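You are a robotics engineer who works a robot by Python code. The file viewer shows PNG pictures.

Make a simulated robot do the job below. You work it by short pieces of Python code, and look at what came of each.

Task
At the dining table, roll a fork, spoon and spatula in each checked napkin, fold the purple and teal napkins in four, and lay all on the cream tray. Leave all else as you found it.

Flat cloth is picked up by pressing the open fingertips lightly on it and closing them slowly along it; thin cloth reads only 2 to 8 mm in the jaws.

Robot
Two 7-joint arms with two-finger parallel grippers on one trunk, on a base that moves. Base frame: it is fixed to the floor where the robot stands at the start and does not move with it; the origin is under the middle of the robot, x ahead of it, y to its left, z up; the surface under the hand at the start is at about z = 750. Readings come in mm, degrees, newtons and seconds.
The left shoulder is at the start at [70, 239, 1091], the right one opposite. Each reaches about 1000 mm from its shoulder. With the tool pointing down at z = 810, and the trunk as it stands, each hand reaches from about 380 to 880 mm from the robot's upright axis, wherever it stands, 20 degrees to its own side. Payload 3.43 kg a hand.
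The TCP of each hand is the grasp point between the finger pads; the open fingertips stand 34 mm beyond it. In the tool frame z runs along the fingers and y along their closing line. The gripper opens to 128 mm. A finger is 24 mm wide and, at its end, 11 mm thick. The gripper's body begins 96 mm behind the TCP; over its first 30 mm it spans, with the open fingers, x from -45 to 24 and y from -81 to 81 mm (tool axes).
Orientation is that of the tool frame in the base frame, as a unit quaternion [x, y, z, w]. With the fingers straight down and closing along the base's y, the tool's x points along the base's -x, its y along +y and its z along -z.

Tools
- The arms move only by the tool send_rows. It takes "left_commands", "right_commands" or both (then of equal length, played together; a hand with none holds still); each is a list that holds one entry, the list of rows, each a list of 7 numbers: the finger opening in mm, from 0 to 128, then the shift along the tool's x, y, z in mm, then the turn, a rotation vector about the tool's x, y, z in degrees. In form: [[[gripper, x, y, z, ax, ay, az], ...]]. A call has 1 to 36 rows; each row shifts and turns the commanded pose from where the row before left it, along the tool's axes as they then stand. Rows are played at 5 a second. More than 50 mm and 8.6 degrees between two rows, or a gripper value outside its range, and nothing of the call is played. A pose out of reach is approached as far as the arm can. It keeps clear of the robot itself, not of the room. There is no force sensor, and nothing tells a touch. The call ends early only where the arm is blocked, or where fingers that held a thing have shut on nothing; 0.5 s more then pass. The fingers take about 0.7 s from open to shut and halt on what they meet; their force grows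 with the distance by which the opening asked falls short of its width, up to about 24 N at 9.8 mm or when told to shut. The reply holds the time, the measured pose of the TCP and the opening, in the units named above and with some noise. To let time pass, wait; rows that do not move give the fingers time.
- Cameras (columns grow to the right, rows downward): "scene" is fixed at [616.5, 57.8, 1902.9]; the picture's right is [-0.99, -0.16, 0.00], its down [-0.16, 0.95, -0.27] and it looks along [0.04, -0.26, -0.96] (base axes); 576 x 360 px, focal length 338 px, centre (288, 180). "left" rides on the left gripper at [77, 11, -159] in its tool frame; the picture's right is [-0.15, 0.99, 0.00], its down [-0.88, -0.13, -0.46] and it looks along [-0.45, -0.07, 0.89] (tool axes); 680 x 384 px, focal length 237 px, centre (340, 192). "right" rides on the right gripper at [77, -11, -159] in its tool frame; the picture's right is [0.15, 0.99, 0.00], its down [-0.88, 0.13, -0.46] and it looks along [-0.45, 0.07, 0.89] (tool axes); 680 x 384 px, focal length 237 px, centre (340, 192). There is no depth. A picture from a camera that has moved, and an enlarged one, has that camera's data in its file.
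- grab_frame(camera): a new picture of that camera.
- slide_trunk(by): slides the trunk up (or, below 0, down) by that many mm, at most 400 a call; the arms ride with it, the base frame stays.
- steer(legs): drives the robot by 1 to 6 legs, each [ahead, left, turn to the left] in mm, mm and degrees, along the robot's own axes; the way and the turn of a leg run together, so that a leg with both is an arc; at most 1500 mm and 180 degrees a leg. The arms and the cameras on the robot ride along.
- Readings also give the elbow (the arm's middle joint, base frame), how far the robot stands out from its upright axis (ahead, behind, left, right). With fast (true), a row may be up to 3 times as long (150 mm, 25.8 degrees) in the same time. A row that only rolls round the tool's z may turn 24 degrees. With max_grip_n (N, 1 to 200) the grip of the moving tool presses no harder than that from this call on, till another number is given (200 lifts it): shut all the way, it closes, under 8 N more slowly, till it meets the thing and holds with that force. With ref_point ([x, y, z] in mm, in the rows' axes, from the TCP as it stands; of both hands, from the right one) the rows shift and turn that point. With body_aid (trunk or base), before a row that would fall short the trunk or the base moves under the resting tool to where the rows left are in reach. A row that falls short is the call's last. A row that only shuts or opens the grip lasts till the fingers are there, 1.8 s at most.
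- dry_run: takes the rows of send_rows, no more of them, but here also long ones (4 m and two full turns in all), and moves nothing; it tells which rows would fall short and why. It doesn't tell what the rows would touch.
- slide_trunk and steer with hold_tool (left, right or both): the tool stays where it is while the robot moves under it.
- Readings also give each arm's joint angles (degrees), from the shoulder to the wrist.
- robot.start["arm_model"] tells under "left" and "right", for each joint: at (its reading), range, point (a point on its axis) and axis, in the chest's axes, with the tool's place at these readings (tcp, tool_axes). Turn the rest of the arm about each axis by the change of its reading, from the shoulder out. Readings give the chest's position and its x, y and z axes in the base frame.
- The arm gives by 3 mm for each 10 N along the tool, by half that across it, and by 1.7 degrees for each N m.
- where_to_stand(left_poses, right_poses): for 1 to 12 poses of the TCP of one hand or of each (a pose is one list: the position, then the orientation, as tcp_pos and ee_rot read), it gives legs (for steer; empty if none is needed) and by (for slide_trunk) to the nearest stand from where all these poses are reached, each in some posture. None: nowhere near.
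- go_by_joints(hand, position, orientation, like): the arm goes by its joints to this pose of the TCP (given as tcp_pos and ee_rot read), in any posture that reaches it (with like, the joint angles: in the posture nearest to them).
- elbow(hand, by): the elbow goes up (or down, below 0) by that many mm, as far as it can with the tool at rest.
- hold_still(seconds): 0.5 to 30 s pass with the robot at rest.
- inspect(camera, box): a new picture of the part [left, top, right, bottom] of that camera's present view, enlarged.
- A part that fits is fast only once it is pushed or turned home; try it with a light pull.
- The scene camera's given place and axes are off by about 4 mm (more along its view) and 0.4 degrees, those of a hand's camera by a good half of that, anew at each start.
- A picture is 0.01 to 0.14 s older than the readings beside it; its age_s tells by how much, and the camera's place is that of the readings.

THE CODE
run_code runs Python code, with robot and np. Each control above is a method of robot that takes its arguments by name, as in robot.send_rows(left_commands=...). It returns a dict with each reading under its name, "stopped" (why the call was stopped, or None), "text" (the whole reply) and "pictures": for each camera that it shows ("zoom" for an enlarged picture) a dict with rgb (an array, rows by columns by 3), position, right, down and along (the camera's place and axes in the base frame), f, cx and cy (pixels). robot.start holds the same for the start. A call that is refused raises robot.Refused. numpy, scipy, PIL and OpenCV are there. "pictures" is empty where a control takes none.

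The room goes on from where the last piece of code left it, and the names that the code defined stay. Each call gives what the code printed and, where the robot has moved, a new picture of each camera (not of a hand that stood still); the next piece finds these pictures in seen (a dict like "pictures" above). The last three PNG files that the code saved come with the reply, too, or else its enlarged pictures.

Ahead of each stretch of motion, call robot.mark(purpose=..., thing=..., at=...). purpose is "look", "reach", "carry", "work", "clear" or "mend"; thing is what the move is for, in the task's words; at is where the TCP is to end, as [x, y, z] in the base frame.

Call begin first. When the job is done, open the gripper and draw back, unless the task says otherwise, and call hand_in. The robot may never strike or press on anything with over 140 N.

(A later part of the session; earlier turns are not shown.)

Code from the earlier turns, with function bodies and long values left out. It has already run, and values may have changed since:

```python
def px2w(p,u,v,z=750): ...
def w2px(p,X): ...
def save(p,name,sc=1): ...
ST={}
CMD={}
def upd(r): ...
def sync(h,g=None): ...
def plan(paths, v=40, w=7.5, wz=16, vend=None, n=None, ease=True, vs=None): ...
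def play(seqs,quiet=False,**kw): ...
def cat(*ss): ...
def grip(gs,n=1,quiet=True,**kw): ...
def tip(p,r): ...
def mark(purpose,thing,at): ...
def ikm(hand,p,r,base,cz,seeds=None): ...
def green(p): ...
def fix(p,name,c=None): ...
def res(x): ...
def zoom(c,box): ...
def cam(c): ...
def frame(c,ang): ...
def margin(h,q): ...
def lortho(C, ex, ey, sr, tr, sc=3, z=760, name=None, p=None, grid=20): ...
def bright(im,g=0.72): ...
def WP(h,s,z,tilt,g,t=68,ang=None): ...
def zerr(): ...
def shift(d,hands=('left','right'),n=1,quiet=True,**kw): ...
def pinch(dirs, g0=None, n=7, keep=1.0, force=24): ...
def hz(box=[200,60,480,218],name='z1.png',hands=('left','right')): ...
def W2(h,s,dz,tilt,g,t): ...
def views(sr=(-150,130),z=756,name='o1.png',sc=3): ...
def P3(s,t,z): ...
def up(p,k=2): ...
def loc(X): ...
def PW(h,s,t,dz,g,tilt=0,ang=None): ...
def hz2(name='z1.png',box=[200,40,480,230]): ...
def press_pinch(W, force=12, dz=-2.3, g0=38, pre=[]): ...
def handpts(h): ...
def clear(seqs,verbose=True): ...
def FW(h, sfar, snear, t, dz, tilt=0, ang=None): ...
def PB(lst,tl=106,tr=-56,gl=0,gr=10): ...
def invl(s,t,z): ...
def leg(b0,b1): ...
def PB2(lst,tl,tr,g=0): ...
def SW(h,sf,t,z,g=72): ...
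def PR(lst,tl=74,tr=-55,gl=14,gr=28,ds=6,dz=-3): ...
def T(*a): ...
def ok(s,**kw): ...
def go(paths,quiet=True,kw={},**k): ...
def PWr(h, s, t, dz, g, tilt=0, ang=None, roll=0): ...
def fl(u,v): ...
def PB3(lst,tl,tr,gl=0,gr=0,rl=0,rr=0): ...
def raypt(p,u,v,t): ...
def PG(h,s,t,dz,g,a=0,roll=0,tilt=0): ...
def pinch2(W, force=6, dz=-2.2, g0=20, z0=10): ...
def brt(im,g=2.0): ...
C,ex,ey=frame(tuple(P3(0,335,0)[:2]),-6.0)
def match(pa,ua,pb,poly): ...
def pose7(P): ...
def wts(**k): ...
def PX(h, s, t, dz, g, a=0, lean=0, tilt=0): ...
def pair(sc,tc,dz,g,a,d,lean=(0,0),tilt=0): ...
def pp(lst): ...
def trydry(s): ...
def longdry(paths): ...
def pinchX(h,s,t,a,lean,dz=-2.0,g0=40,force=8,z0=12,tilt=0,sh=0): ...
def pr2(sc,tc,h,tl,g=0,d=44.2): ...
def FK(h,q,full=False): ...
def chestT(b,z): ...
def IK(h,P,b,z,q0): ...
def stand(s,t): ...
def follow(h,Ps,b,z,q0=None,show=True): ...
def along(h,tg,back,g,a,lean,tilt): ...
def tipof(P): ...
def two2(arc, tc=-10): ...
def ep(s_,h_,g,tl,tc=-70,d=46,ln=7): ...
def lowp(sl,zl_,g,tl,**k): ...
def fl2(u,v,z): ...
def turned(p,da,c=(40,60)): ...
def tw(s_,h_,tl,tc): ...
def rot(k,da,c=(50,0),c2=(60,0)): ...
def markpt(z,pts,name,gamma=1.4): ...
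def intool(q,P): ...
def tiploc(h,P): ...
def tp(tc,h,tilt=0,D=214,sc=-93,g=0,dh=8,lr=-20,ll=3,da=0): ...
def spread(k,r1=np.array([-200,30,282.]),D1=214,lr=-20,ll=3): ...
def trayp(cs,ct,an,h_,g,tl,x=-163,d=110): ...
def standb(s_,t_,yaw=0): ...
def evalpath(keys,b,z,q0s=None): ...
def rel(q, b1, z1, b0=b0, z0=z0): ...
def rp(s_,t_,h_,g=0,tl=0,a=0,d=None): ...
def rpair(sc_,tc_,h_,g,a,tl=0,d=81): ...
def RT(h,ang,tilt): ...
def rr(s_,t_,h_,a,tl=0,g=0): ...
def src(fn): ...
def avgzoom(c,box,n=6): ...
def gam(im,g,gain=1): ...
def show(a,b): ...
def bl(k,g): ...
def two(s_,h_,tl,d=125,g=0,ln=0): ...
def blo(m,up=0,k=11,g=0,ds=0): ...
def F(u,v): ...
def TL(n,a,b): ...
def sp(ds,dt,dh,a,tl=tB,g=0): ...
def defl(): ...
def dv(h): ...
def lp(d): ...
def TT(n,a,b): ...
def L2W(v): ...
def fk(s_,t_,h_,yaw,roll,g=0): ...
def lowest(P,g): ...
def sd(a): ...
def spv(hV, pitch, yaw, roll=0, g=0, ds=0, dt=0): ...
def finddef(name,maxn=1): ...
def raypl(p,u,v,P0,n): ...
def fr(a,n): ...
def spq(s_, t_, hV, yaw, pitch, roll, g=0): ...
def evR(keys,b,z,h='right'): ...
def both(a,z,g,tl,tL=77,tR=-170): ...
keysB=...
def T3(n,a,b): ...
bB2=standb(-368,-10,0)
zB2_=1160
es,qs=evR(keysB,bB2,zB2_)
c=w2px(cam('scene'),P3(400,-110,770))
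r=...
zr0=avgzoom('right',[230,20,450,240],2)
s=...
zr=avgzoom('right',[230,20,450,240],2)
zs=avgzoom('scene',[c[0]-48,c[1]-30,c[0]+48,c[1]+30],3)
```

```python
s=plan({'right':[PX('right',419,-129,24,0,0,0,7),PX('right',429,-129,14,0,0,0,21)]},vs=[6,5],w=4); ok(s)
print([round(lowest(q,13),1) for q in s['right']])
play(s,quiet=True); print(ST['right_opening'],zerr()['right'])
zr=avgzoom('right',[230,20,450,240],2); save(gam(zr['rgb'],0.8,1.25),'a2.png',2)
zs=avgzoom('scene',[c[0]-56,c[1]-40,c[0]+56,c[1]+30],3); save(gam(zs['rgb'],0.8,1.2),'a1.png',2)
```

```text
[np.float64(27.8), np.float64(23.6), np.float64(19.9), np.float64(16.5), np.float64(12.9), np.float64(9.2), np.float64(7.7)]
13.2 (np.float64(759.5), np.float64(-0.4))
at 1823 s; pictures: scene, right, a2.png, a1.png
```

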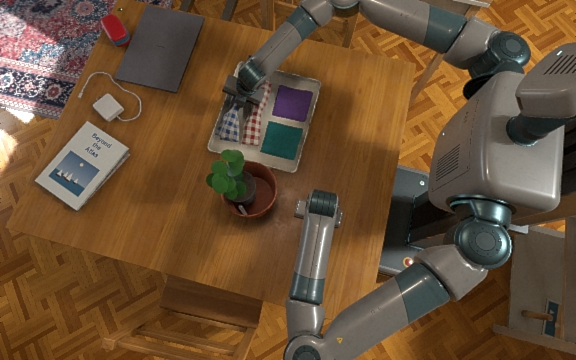

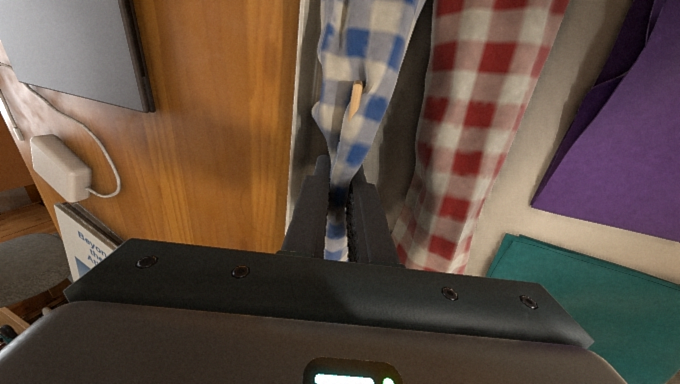

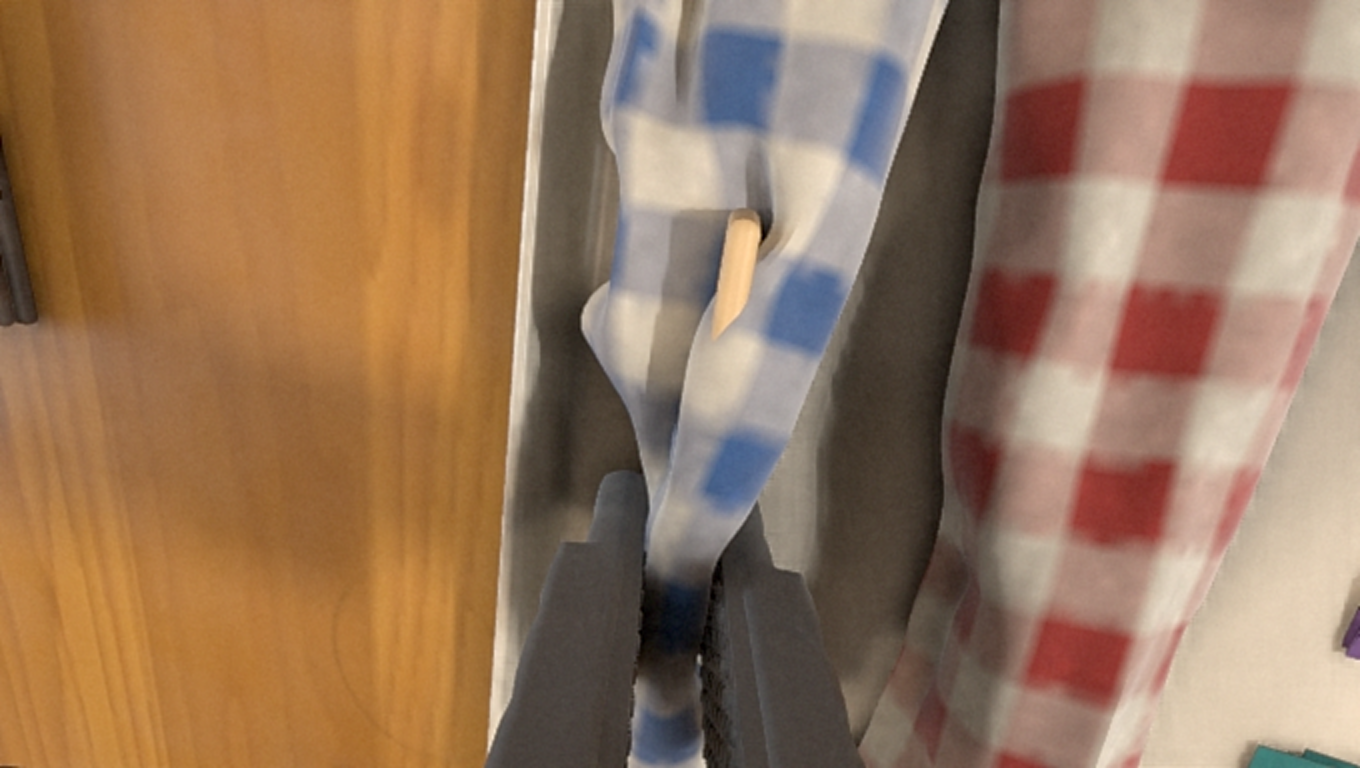

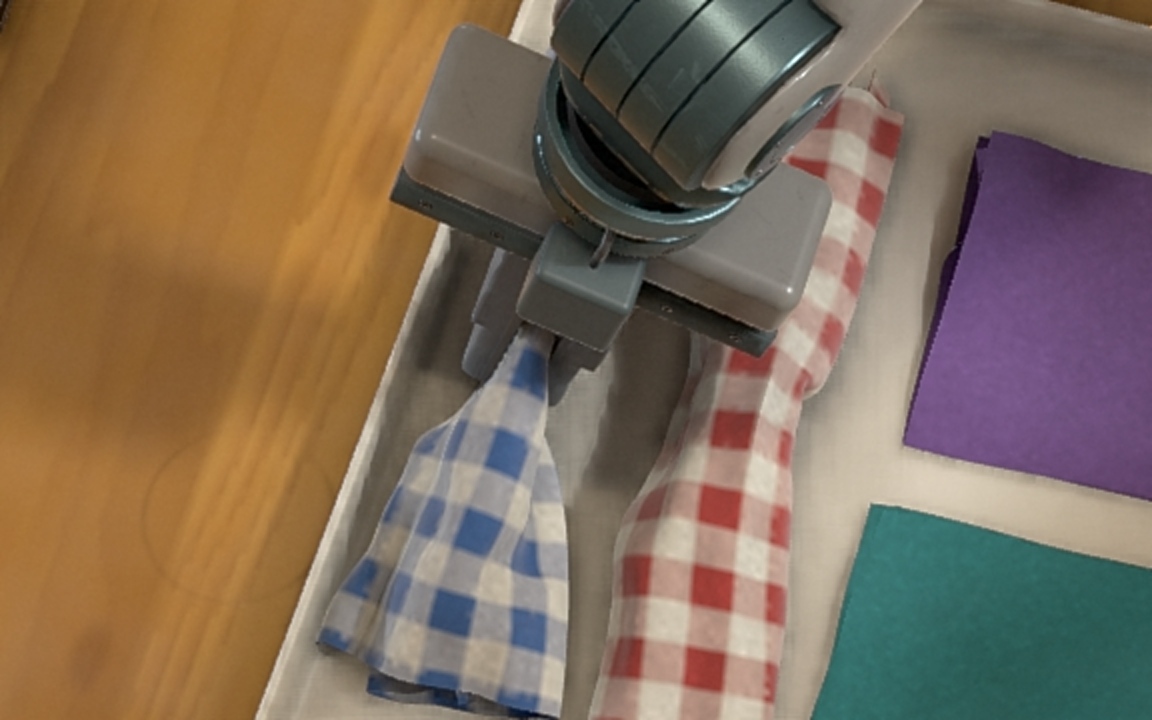

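```python
s=plan({'right':[PX('right',425,-129,30,0,0,1,14),PX('right',418,-129,58,0,0,4,5),PX('right',408,-129,84,0,0,5,0)]},vs=[8,12,12],w=4); ok(s)
mark('mend','blue checked napkin',PX('right',-30,-50,6,0,0)[0])
play(s,quiet=True); print(ST['right_opening'],zerr()['right'])
zr=avgzoom('right',[230,20,450,240],2); save(gam(zr['rgb'],0.8,1.25),'a2.png',2)
zs=avgzoom('scene',[c[0]-60,c[1]-45,c[0]+52,c[1]+25],3); save(gam(zs['rgb'],0.8,1.2),'a1.png',2)
zl=avgzoom('left',[560,200,680,384],2); save(gam(zl['rgb'],0.7,1.4),'a3.png',2)
```

```text
12.9 (np.float64(831.3), np.float64(-0.8))
at 1827 s; pictures: scene, right, a2.png, a1.png, a3.png
```

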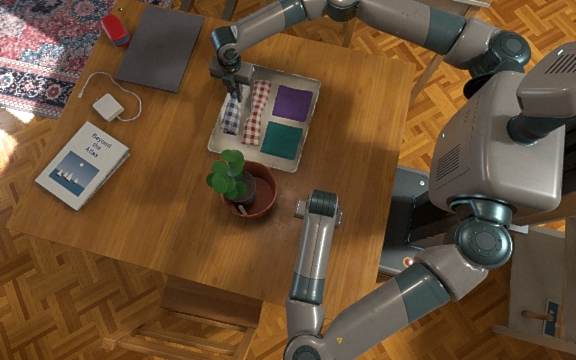

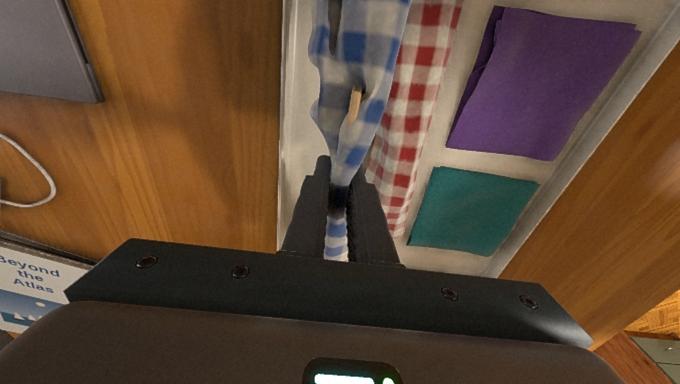

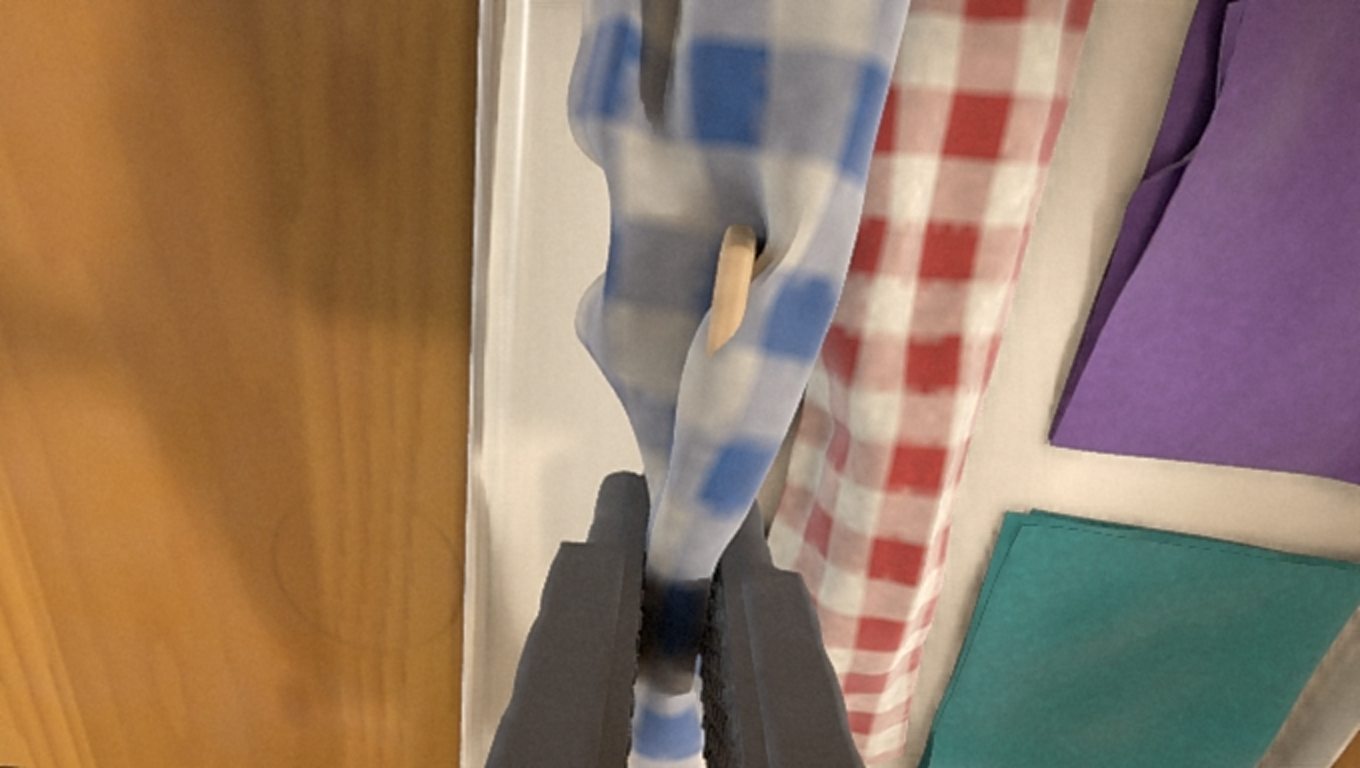

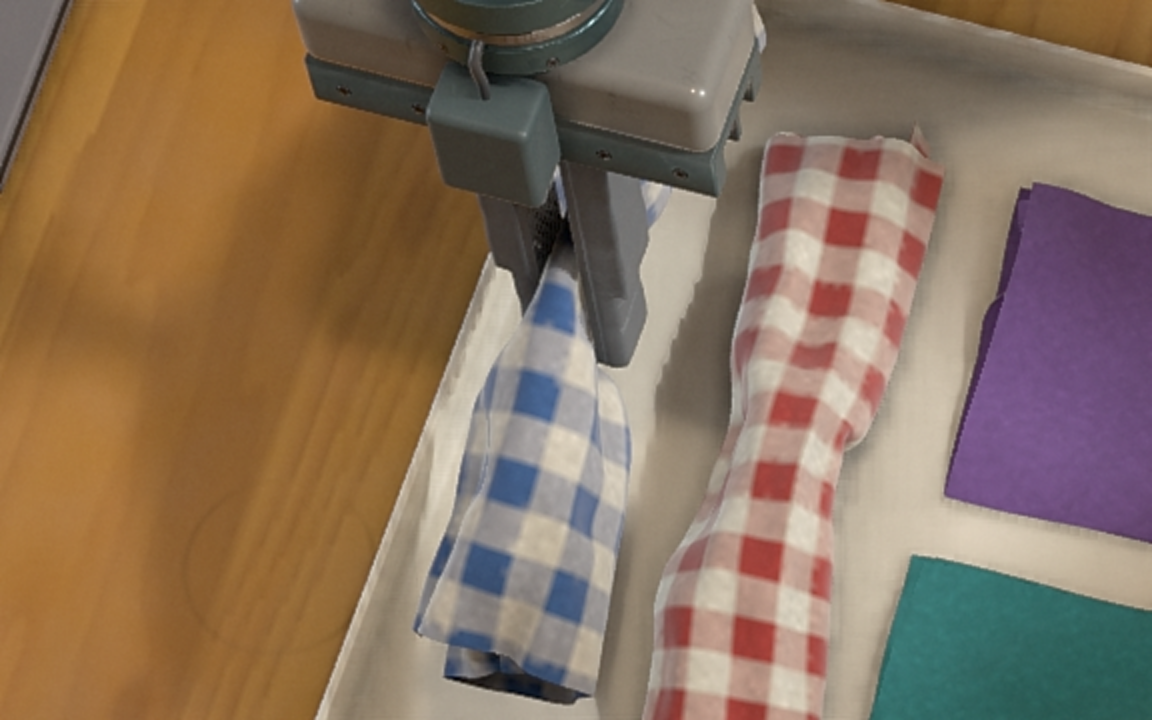

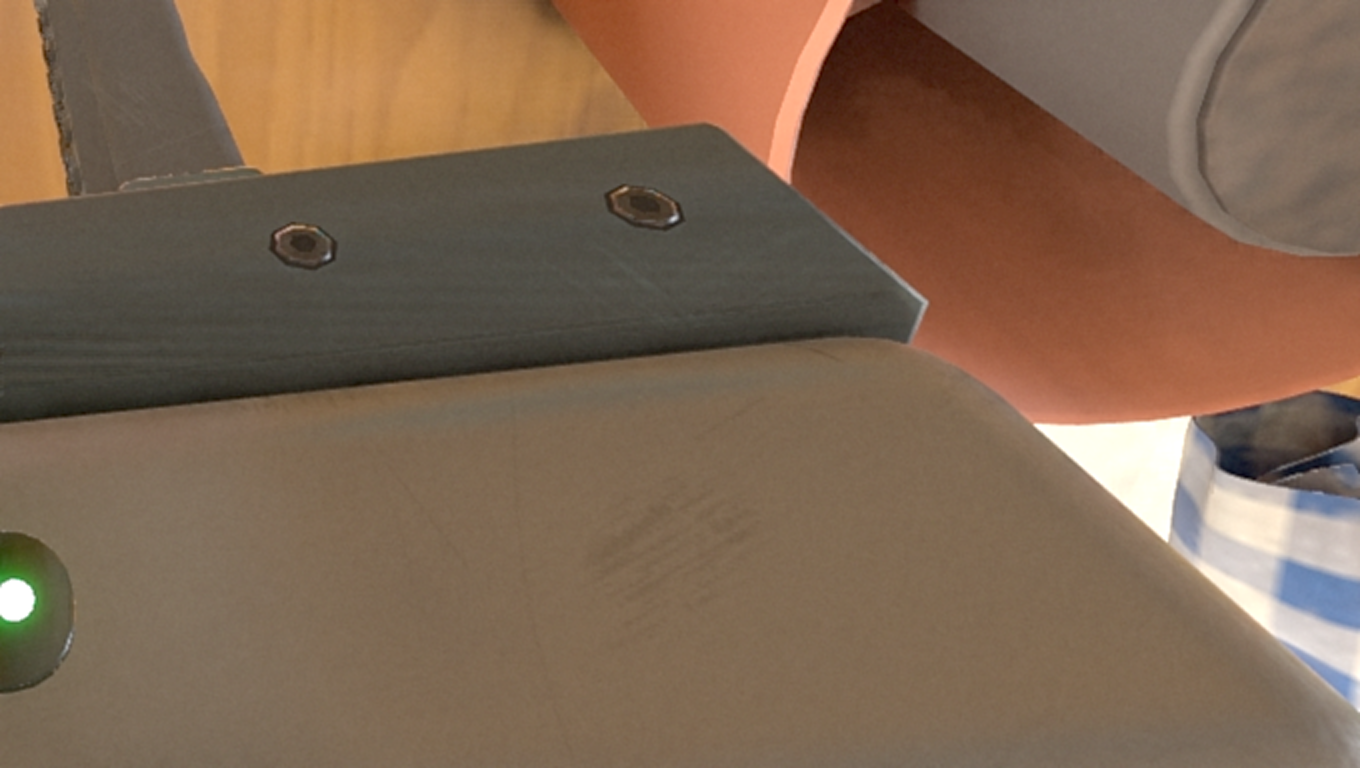

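```python
s=plan({'right':[PX('right',370,-125,102,0,0,7,0),PX('right',240,-105,100,0,0,7,0),PX('right',95,-68,90,0,0,7,2),PX('right',30,-52,45,0,0,5,6),PX('right',-8,-48,17,0,0,2,11),PX('right',-22,-47,9.5,0,0,0,14)]},vs=[18,28,28,22,12,6],w=5); ok(s); clear(s)
print(len(s['right']),[round(lowest(q,13),1) for q in s['right'][-4:]])
play(s,quiet=True); print(ST['right_opening'],zerr()['right'])
zr=avgzoom('right',[230,20,450,240],2); save(gam(zr['rgb'],0.75,1.3),'a2.png',2)
im=lortho(C,ex,ey,(-110,90),(-220,140),3.4,762,'o1.png')
zl=avgzoom('left',[200,170,400,270],2); save(gam(zl['rgb'],0.7,1.4),'a3.png',2)
```

```text
{'right': {'pot': 172, 'leaves': 170, 'body_z': 114}}
25 [np.float64(11.4), np.float64(8.8), np.float64(6.2), np.float64(5.3)]
12.5 (np.float64(757.0), np.float64(0.3))
at 1837 s; pictures: scene, right, a2.png, o1.png, a3.png
```

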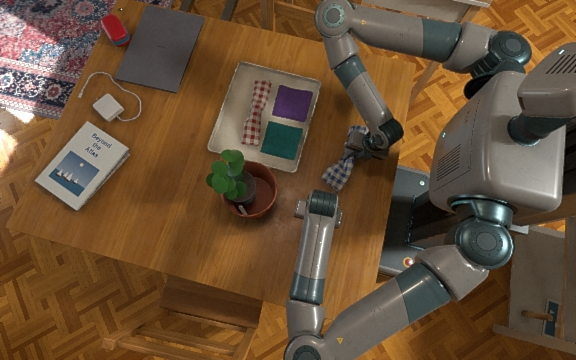

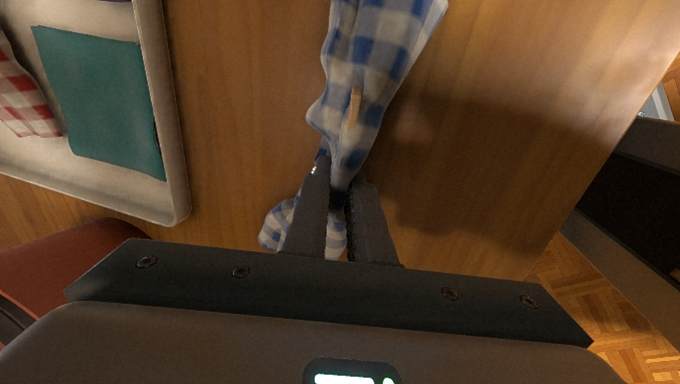

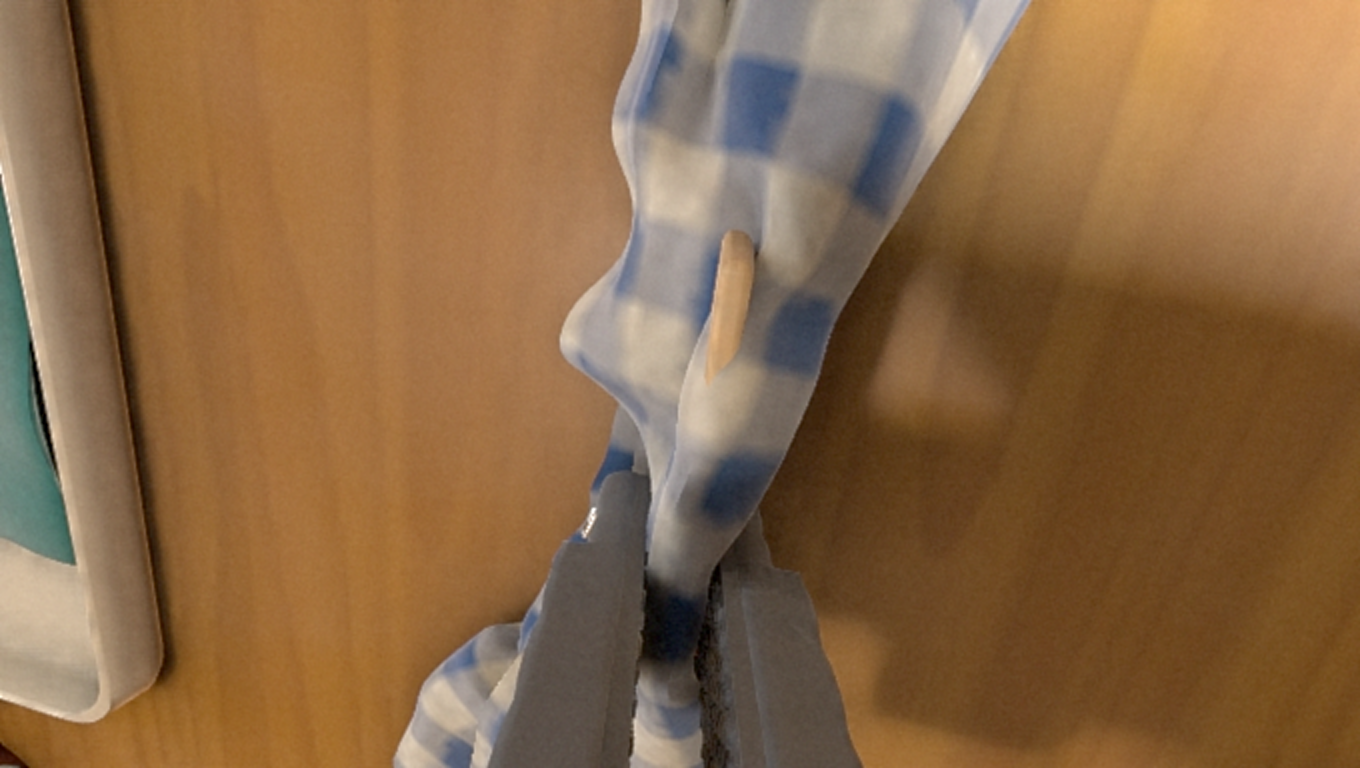

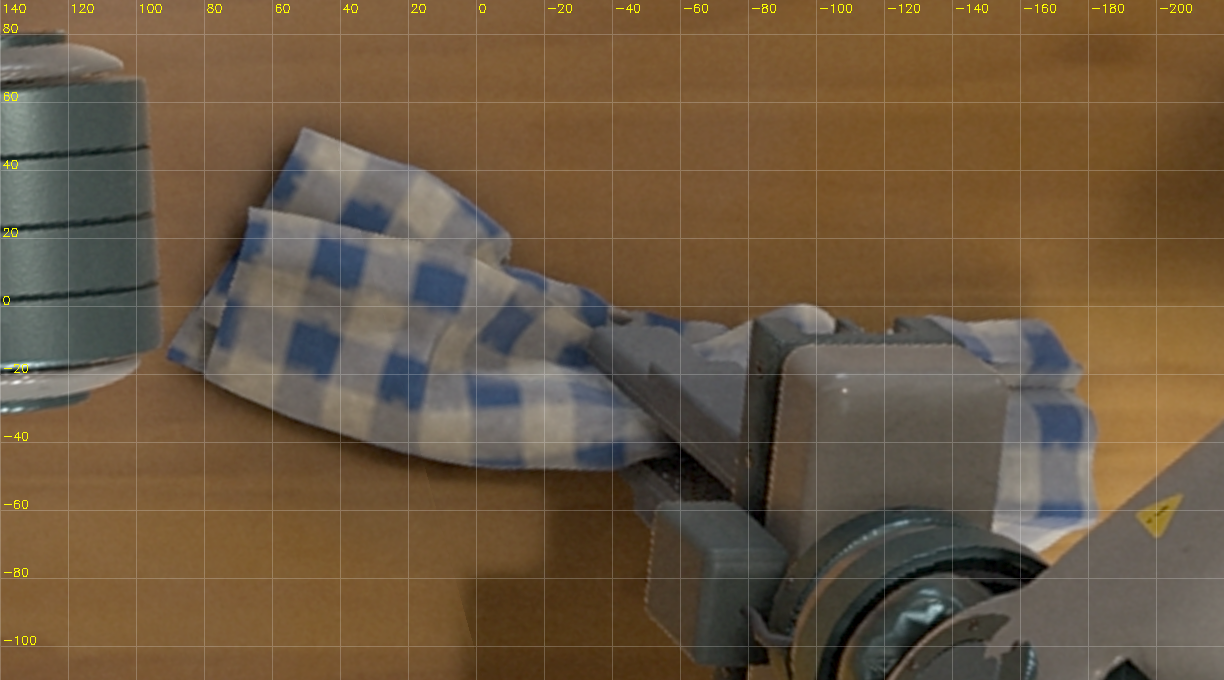

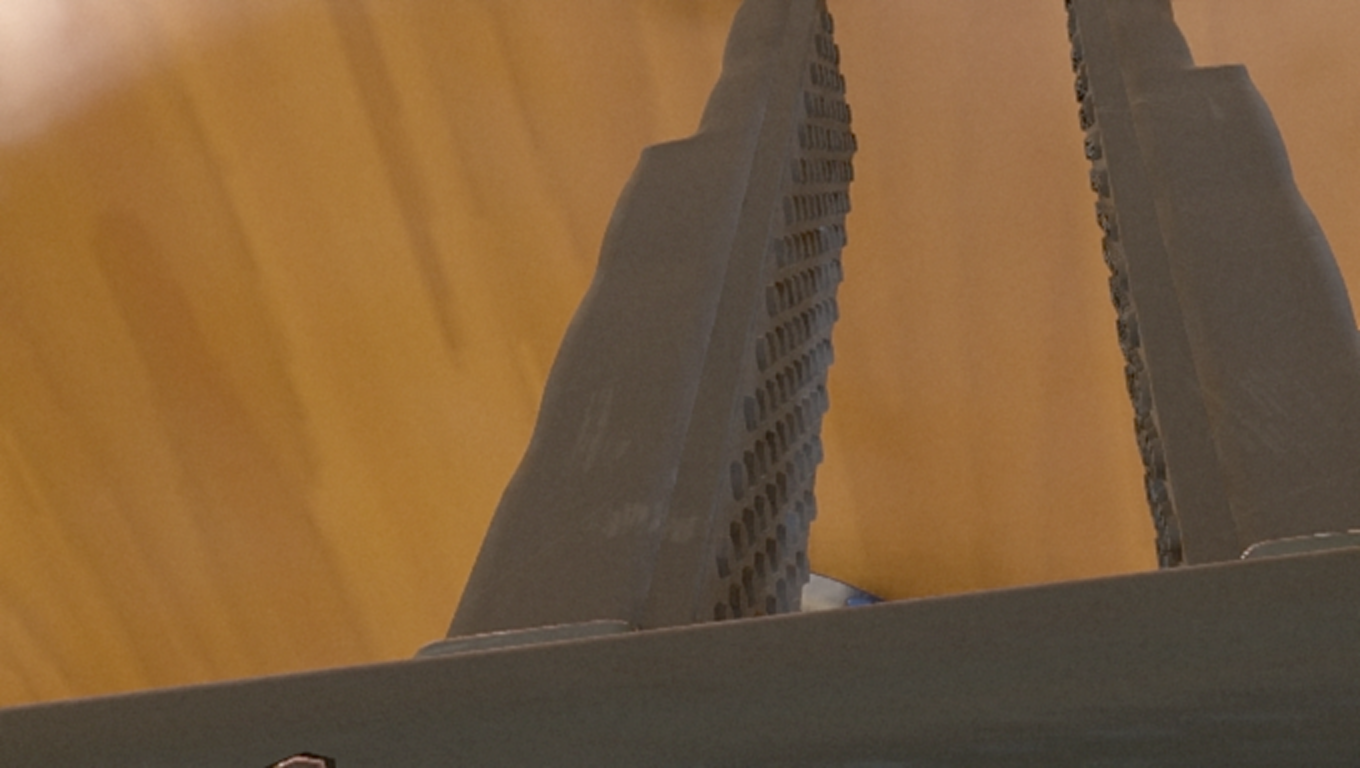

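```python
s={'right':[PX('right',-22,-47,z,g,0,0,14) for z,g in ((10,18),(11.5,24),(14,30),(19,34))]}
mark('clear','blue checked napkin',PX('right',-30,-150,90,30,0)[0])
play(ok(s),quiet=True)
s=plan({'right':[PX('right',-30,-49,55,36,0,0,12),PX('right',-28,-90,85,34,0,0,4),PX('right',-15,-165,70,30,0)]},vs=[14,24,24]); ok(s)
play(s,quiet=True,max_grip_n=200)
zr=avgzoom('right',[230,100,450,260],2); save(gam(zr['rgb'],0.75,1.3),'a2.png',2)
im=lortho(C,ex,ey,(-110,90),(-220,140),3.4,762,'o1.png')
```

```text
right hand would fall short: row 3, 5, 7 (row 3: joint 4 at its end (1 is at the shoulder); short by 6.0 mm and 0.0 degrees; the last pose is in reach with the trunk moved by 50.0 mm; with body_aid the robot looks for a place from which the rows are in reach)
Traceback (most recent call last):
  File "code576", line 4, in <module>
    s=plan({'right':[PX('right',-30,-49,55,36,0,0,12),PX('right',-28,-90,85,34,0,0,4),PX('right',-15,-165,70,30,0)]},vs=[14,24,24]); ok(s)
                                                                                                                                     ~~^^^
  File "code149", line 5, in ok
    if 'short' in t or 'every row is in reach' not in t: print(t); raise RuntimeError('not in reach')
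                                                                   ^^^^^^^^^^^^^^^^^^^^^^^^^^^^^^^^^^
RuntimeError: not in reach
at 1843 s; pictures: scene, right
```

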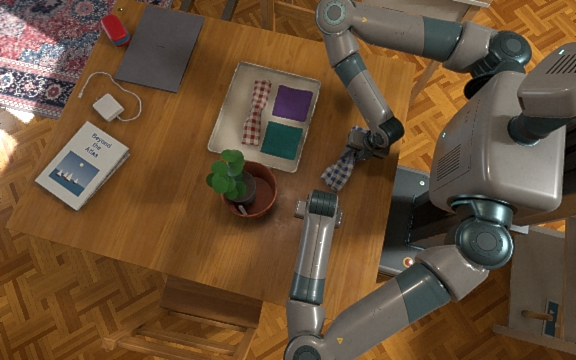

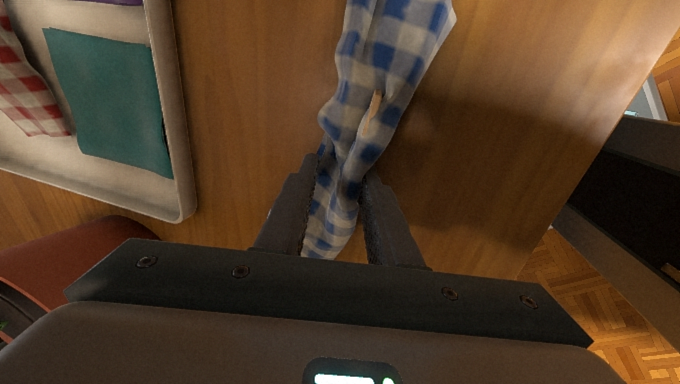

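```python
r=robot.slide_trunk(by=float(1232-ST['chest position'][2])); upd(r); print(r['stopped'],ST['chest position'])
r=robot.steer(legs=[leg(ST['robot x, y, heading'],standb(-575,-60,0))],hold_tool='both'); upd(r); print(r['stopped'],ST['robot x, y, heading'],ST['chest position']); sync('left',30); sync('right',34)
print(loc(tipof(CMD['left'])),loc(tipof(CMD['right'])))
zr=avgzoom('right',[230,30,450,260],2); save(gam(zr['rgb'],0.75,1.3),'a2.png',2)
im=lortho(C,ex,ey,(-110,90),(-220,140),3.4,762,'o1.png')
c=w2px(cam('scene'),P3(-15,-40,765))
zs=avgzoom('scene',[c[0]-64,c[1]-42,c[0]+64,c[1]+42],3); save(gam(zs['rgb'],0.75,1.3),'a1.png',2)
```

```text
None [131.8, -301.9, 1233.2]
None [-82.9, -331.7, -5.8] [-72.6, -330.3, 1232.2]
[ 39.4 217.  134.2] [-22.3 -47.3  88. ]
at 1850 s; pictures: scene, right, left, a2.png, o1.png, a1.png
```

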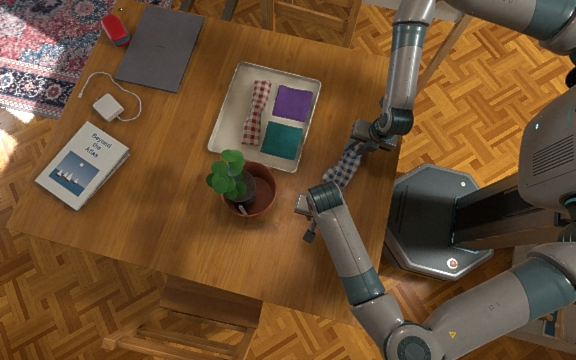

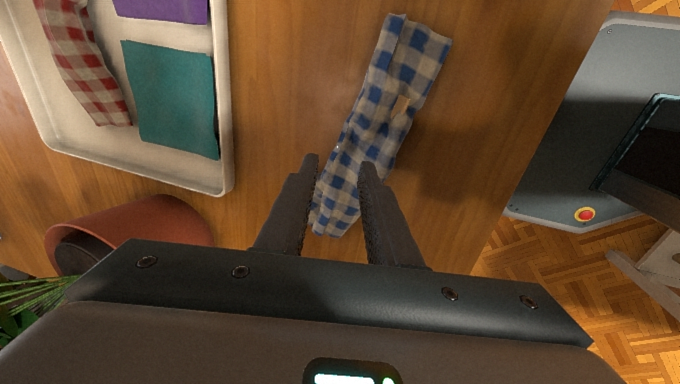

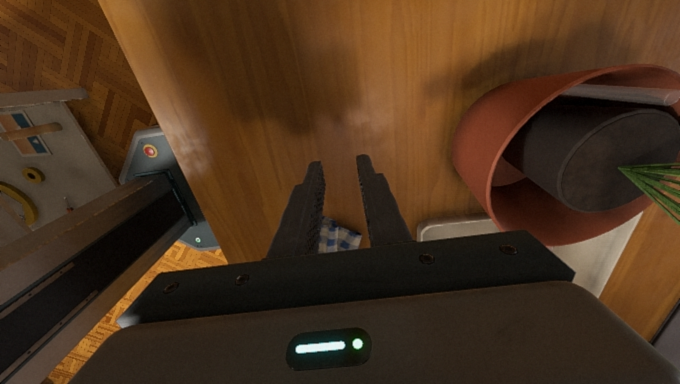

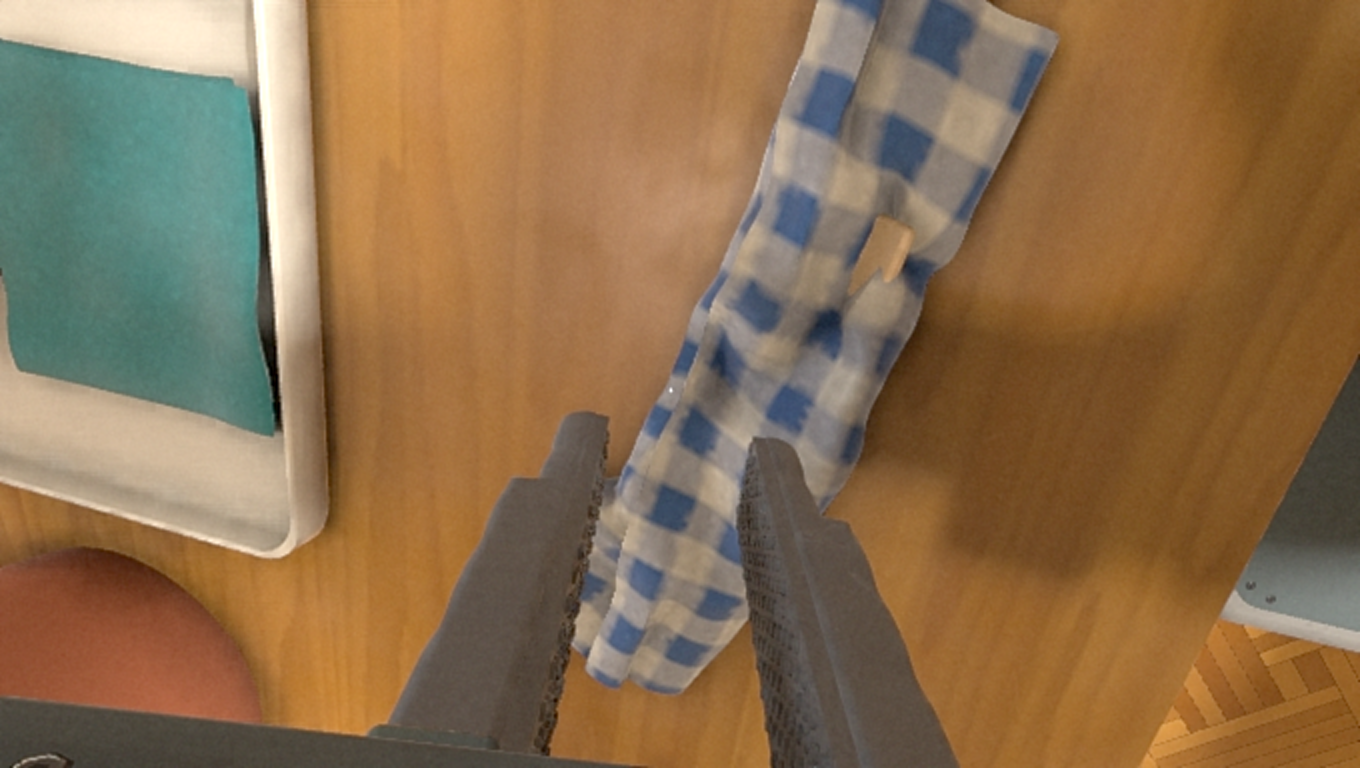

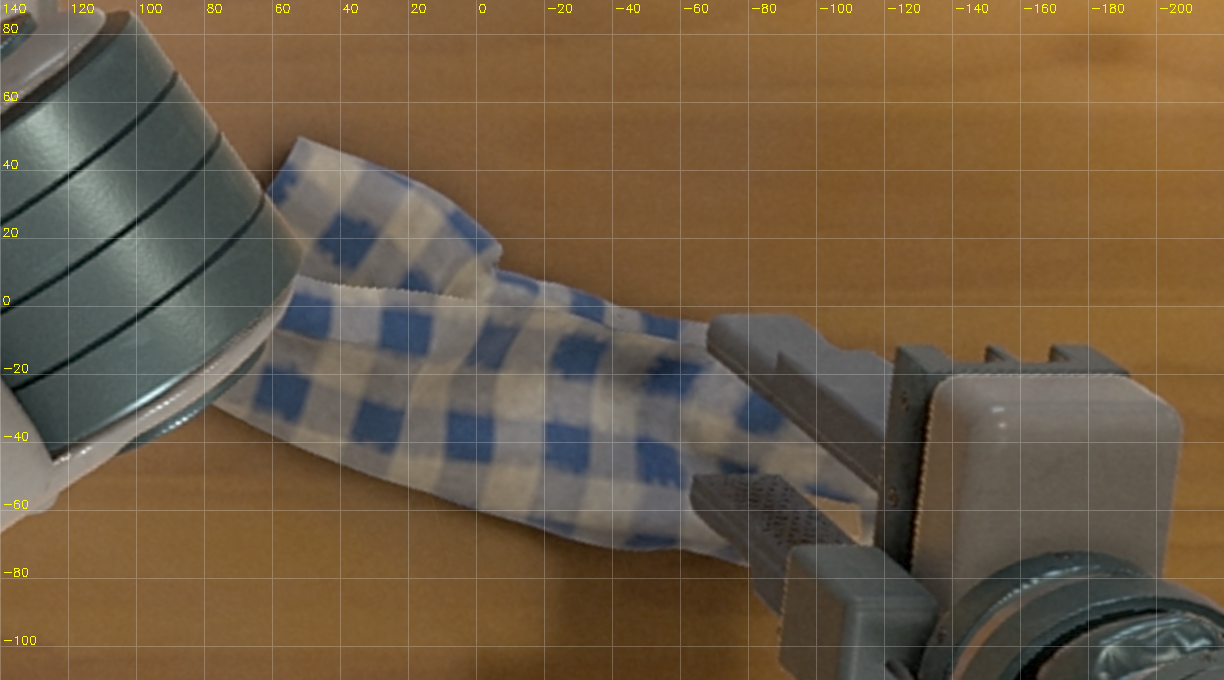

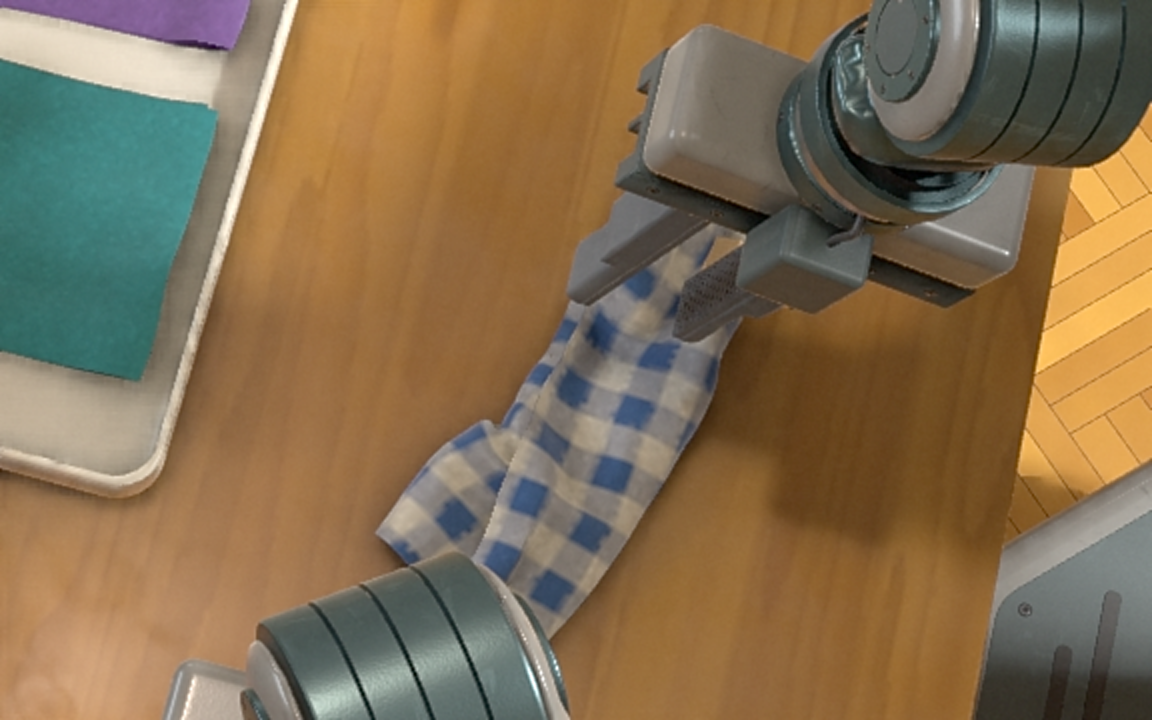

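```python
s=plan({'left':[PX('left',20,120,100,28,-6),PX('left',2,52,52,26,-8)],'right':[PX('right',-26,-110,78,30,-5,0,6),PX('right',-32,-158,52,26,-8)]},vs=[32,22]); ok(s); clear(s)
mark('mend','blue checked napkin',PX('left',2,48,5,20,-8)[0])
play(s,quiet=True,max_grip_n=200)
zr=avgzoom('right',[260,110,430,240],3); save(gam(zr['rgb'],0.7,1.4),'a2.png',2)
zl=avgzoom('left',[260,110,430,240],3); save(gam(zl['rgb'],0.65,1.5),'a3.png',2)
zs=avgzoom('scene',[c[0]-64,c[1]-42,c[0]+64,c[1]+42],3); save(gam(zs['rgb'],0.75,1.3),'a1.png',2)
```

```text
{'left': {'pot': 105, 'leaves': 134, 'body_z': 183}, 'right': {'pot': 250, 'leaves': 272, 'body_z': 180}}
at 1853 s; pictures: scene, right, left, a2.png, a3.png, a1.png
```

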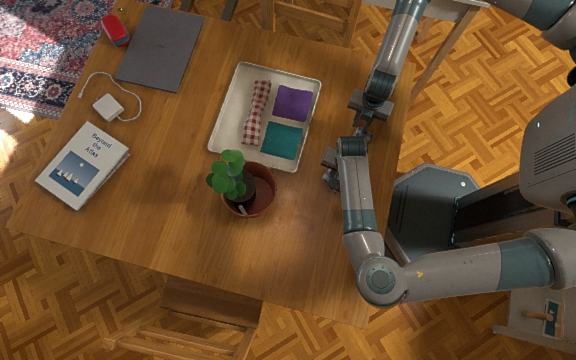

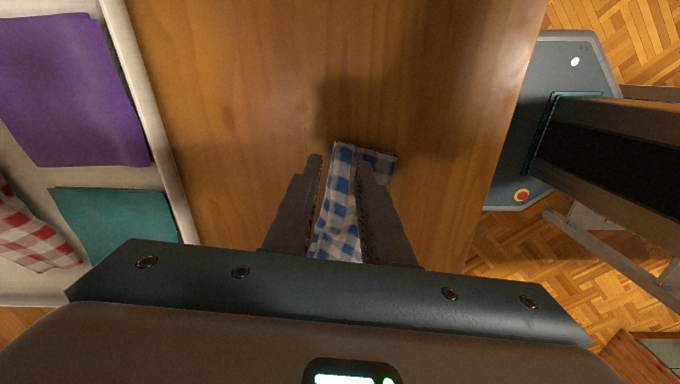

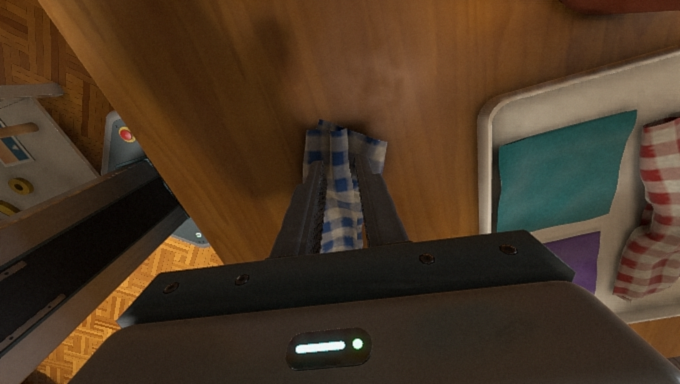

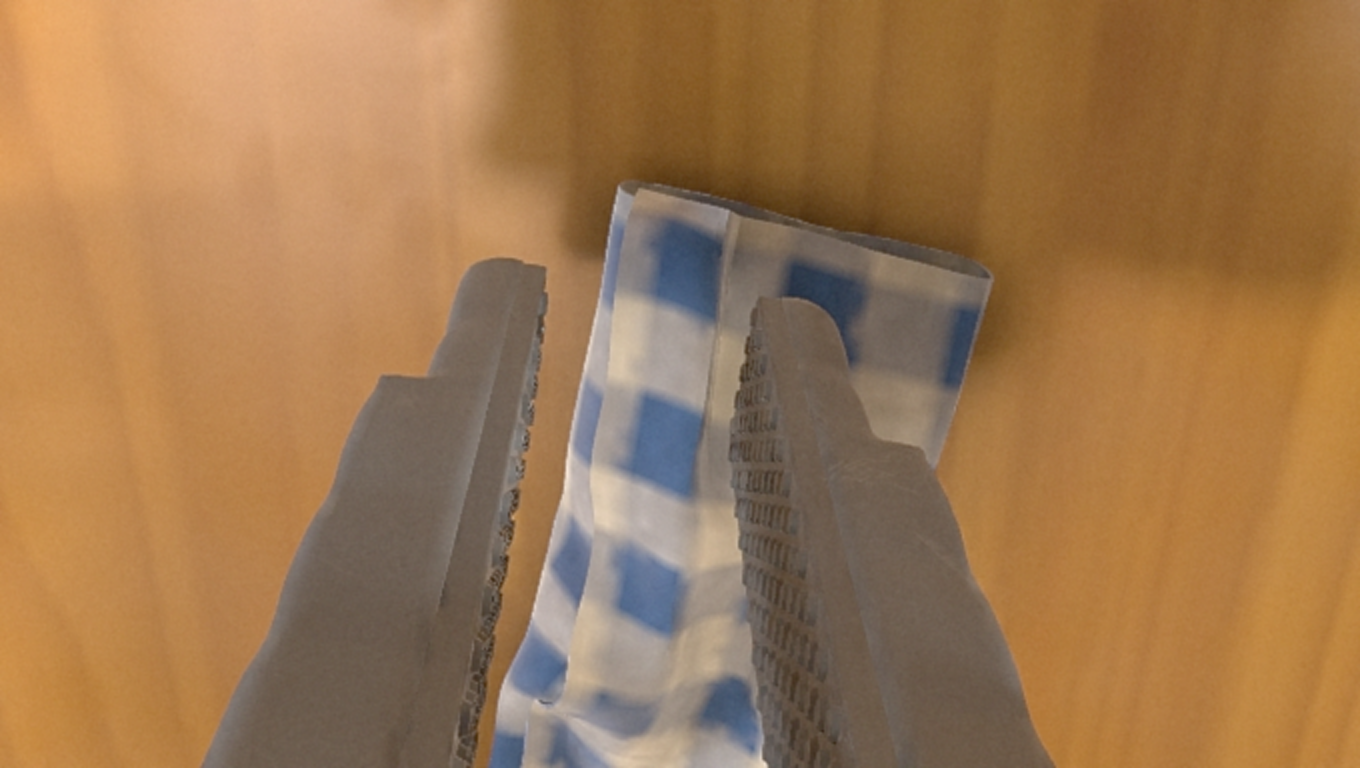

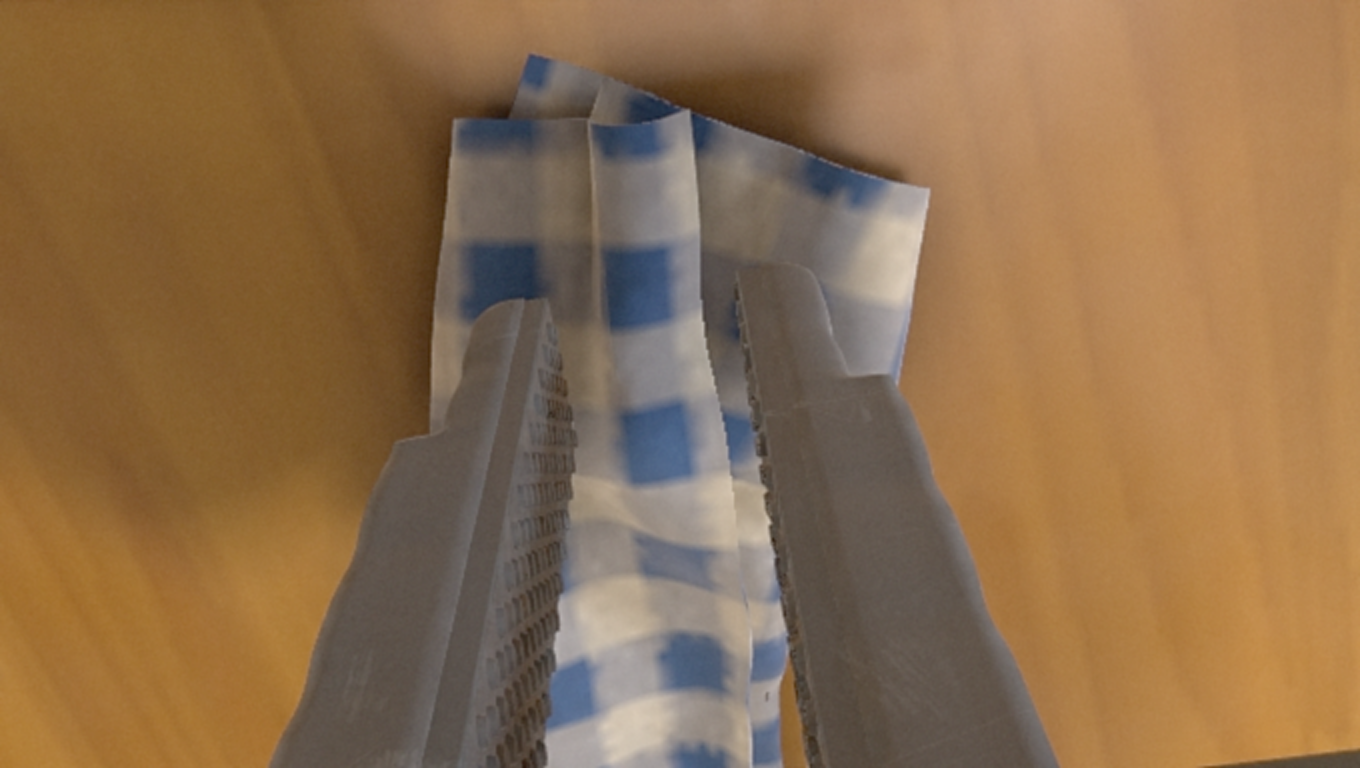

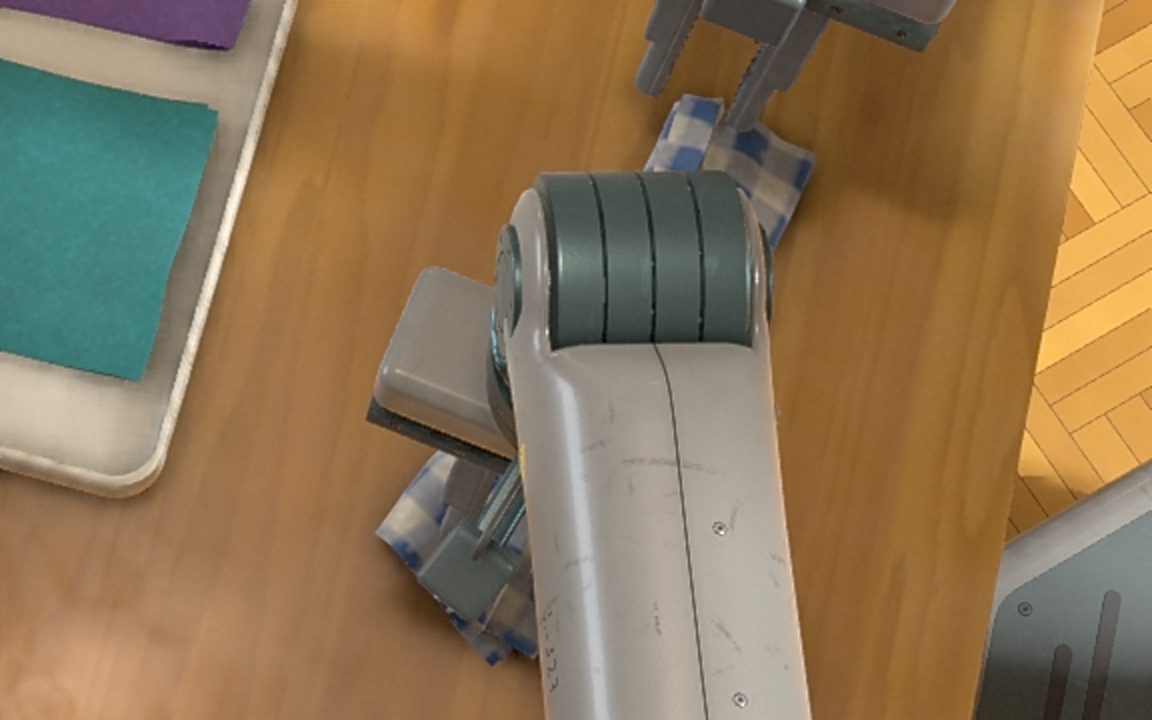

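```python
zs2=avgzoom('scene',[c[0]+2,c[1]-38,c[0]+34,c[1]-18],5); save(gam(zs2['rgb'],0.6,1.6),'a1.png',2)
zr2=avgzoom('right',[320,130,410,180],5); save(gam(zr2['rgb'],0.6,1.7),'a2.png',2)
TT('edge corner',(683,96),(638,190)); TT('strip root',(723,98),(730,210)); TT('near fold',(816,156),(990,275))
for z in (755,765,775,785): print(z,loc(px2w(zl,690/2,108/2,z)),loc(px2w(zl,592/2,122/2,z)),loc(px2w(zl,455/2,120/2,z)),loc(px2w(zl,700/2,290/2,z)),loc(px2w(zl,735/2,490/2,z)))
TL('inner far corner',(377,532),(930,188)); TL('inner near corner',(492,666),(530,54)); print(loc(zl['position']))
```

```text
edge corner [ -30.9 -172.3   11.3] [0.2 0.2]
strip root [ -46.2 -171.6   19.9] [0.7 0.7]
near fold [ -90.8 -159.    13.1] [0.7 0.7]
755 [16.3 73.9  5. ] [-0.6 76.4  5. ] [-23.1  83.4   5. ] [ 9.1 41.9  5. ] [4.7 0.5 5. ]
765 [16.6 76.  15. ] [ 0.5 78.4 15. ] [-21.1  85.1  15. ] [ 9.8 45.3 15. ] [ 5.5  5.6 15. ]
775 [17.  78.1 25. ] [ 1.6 80.4 25. ] [-19.1  86.8  25. ] [10.4 48.7 25. ] [ 6.4 10.8 25. ]
785 [17.4 80.2 35. ] [ 2.6 82.4 35. ] [-17.1  88.5  35. ] [11.1 52.2 35. ] [ 7.2 15.9 35. ]
inner far corner [49.9 57.4 31.9] [0.3 0.3]
inner near corner [-10.7  86.6 -17.7] [0.6 0.6]
[ 25.3 125.2 248.1]
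at 1853 s; pictures: a1.png, a2.png
```

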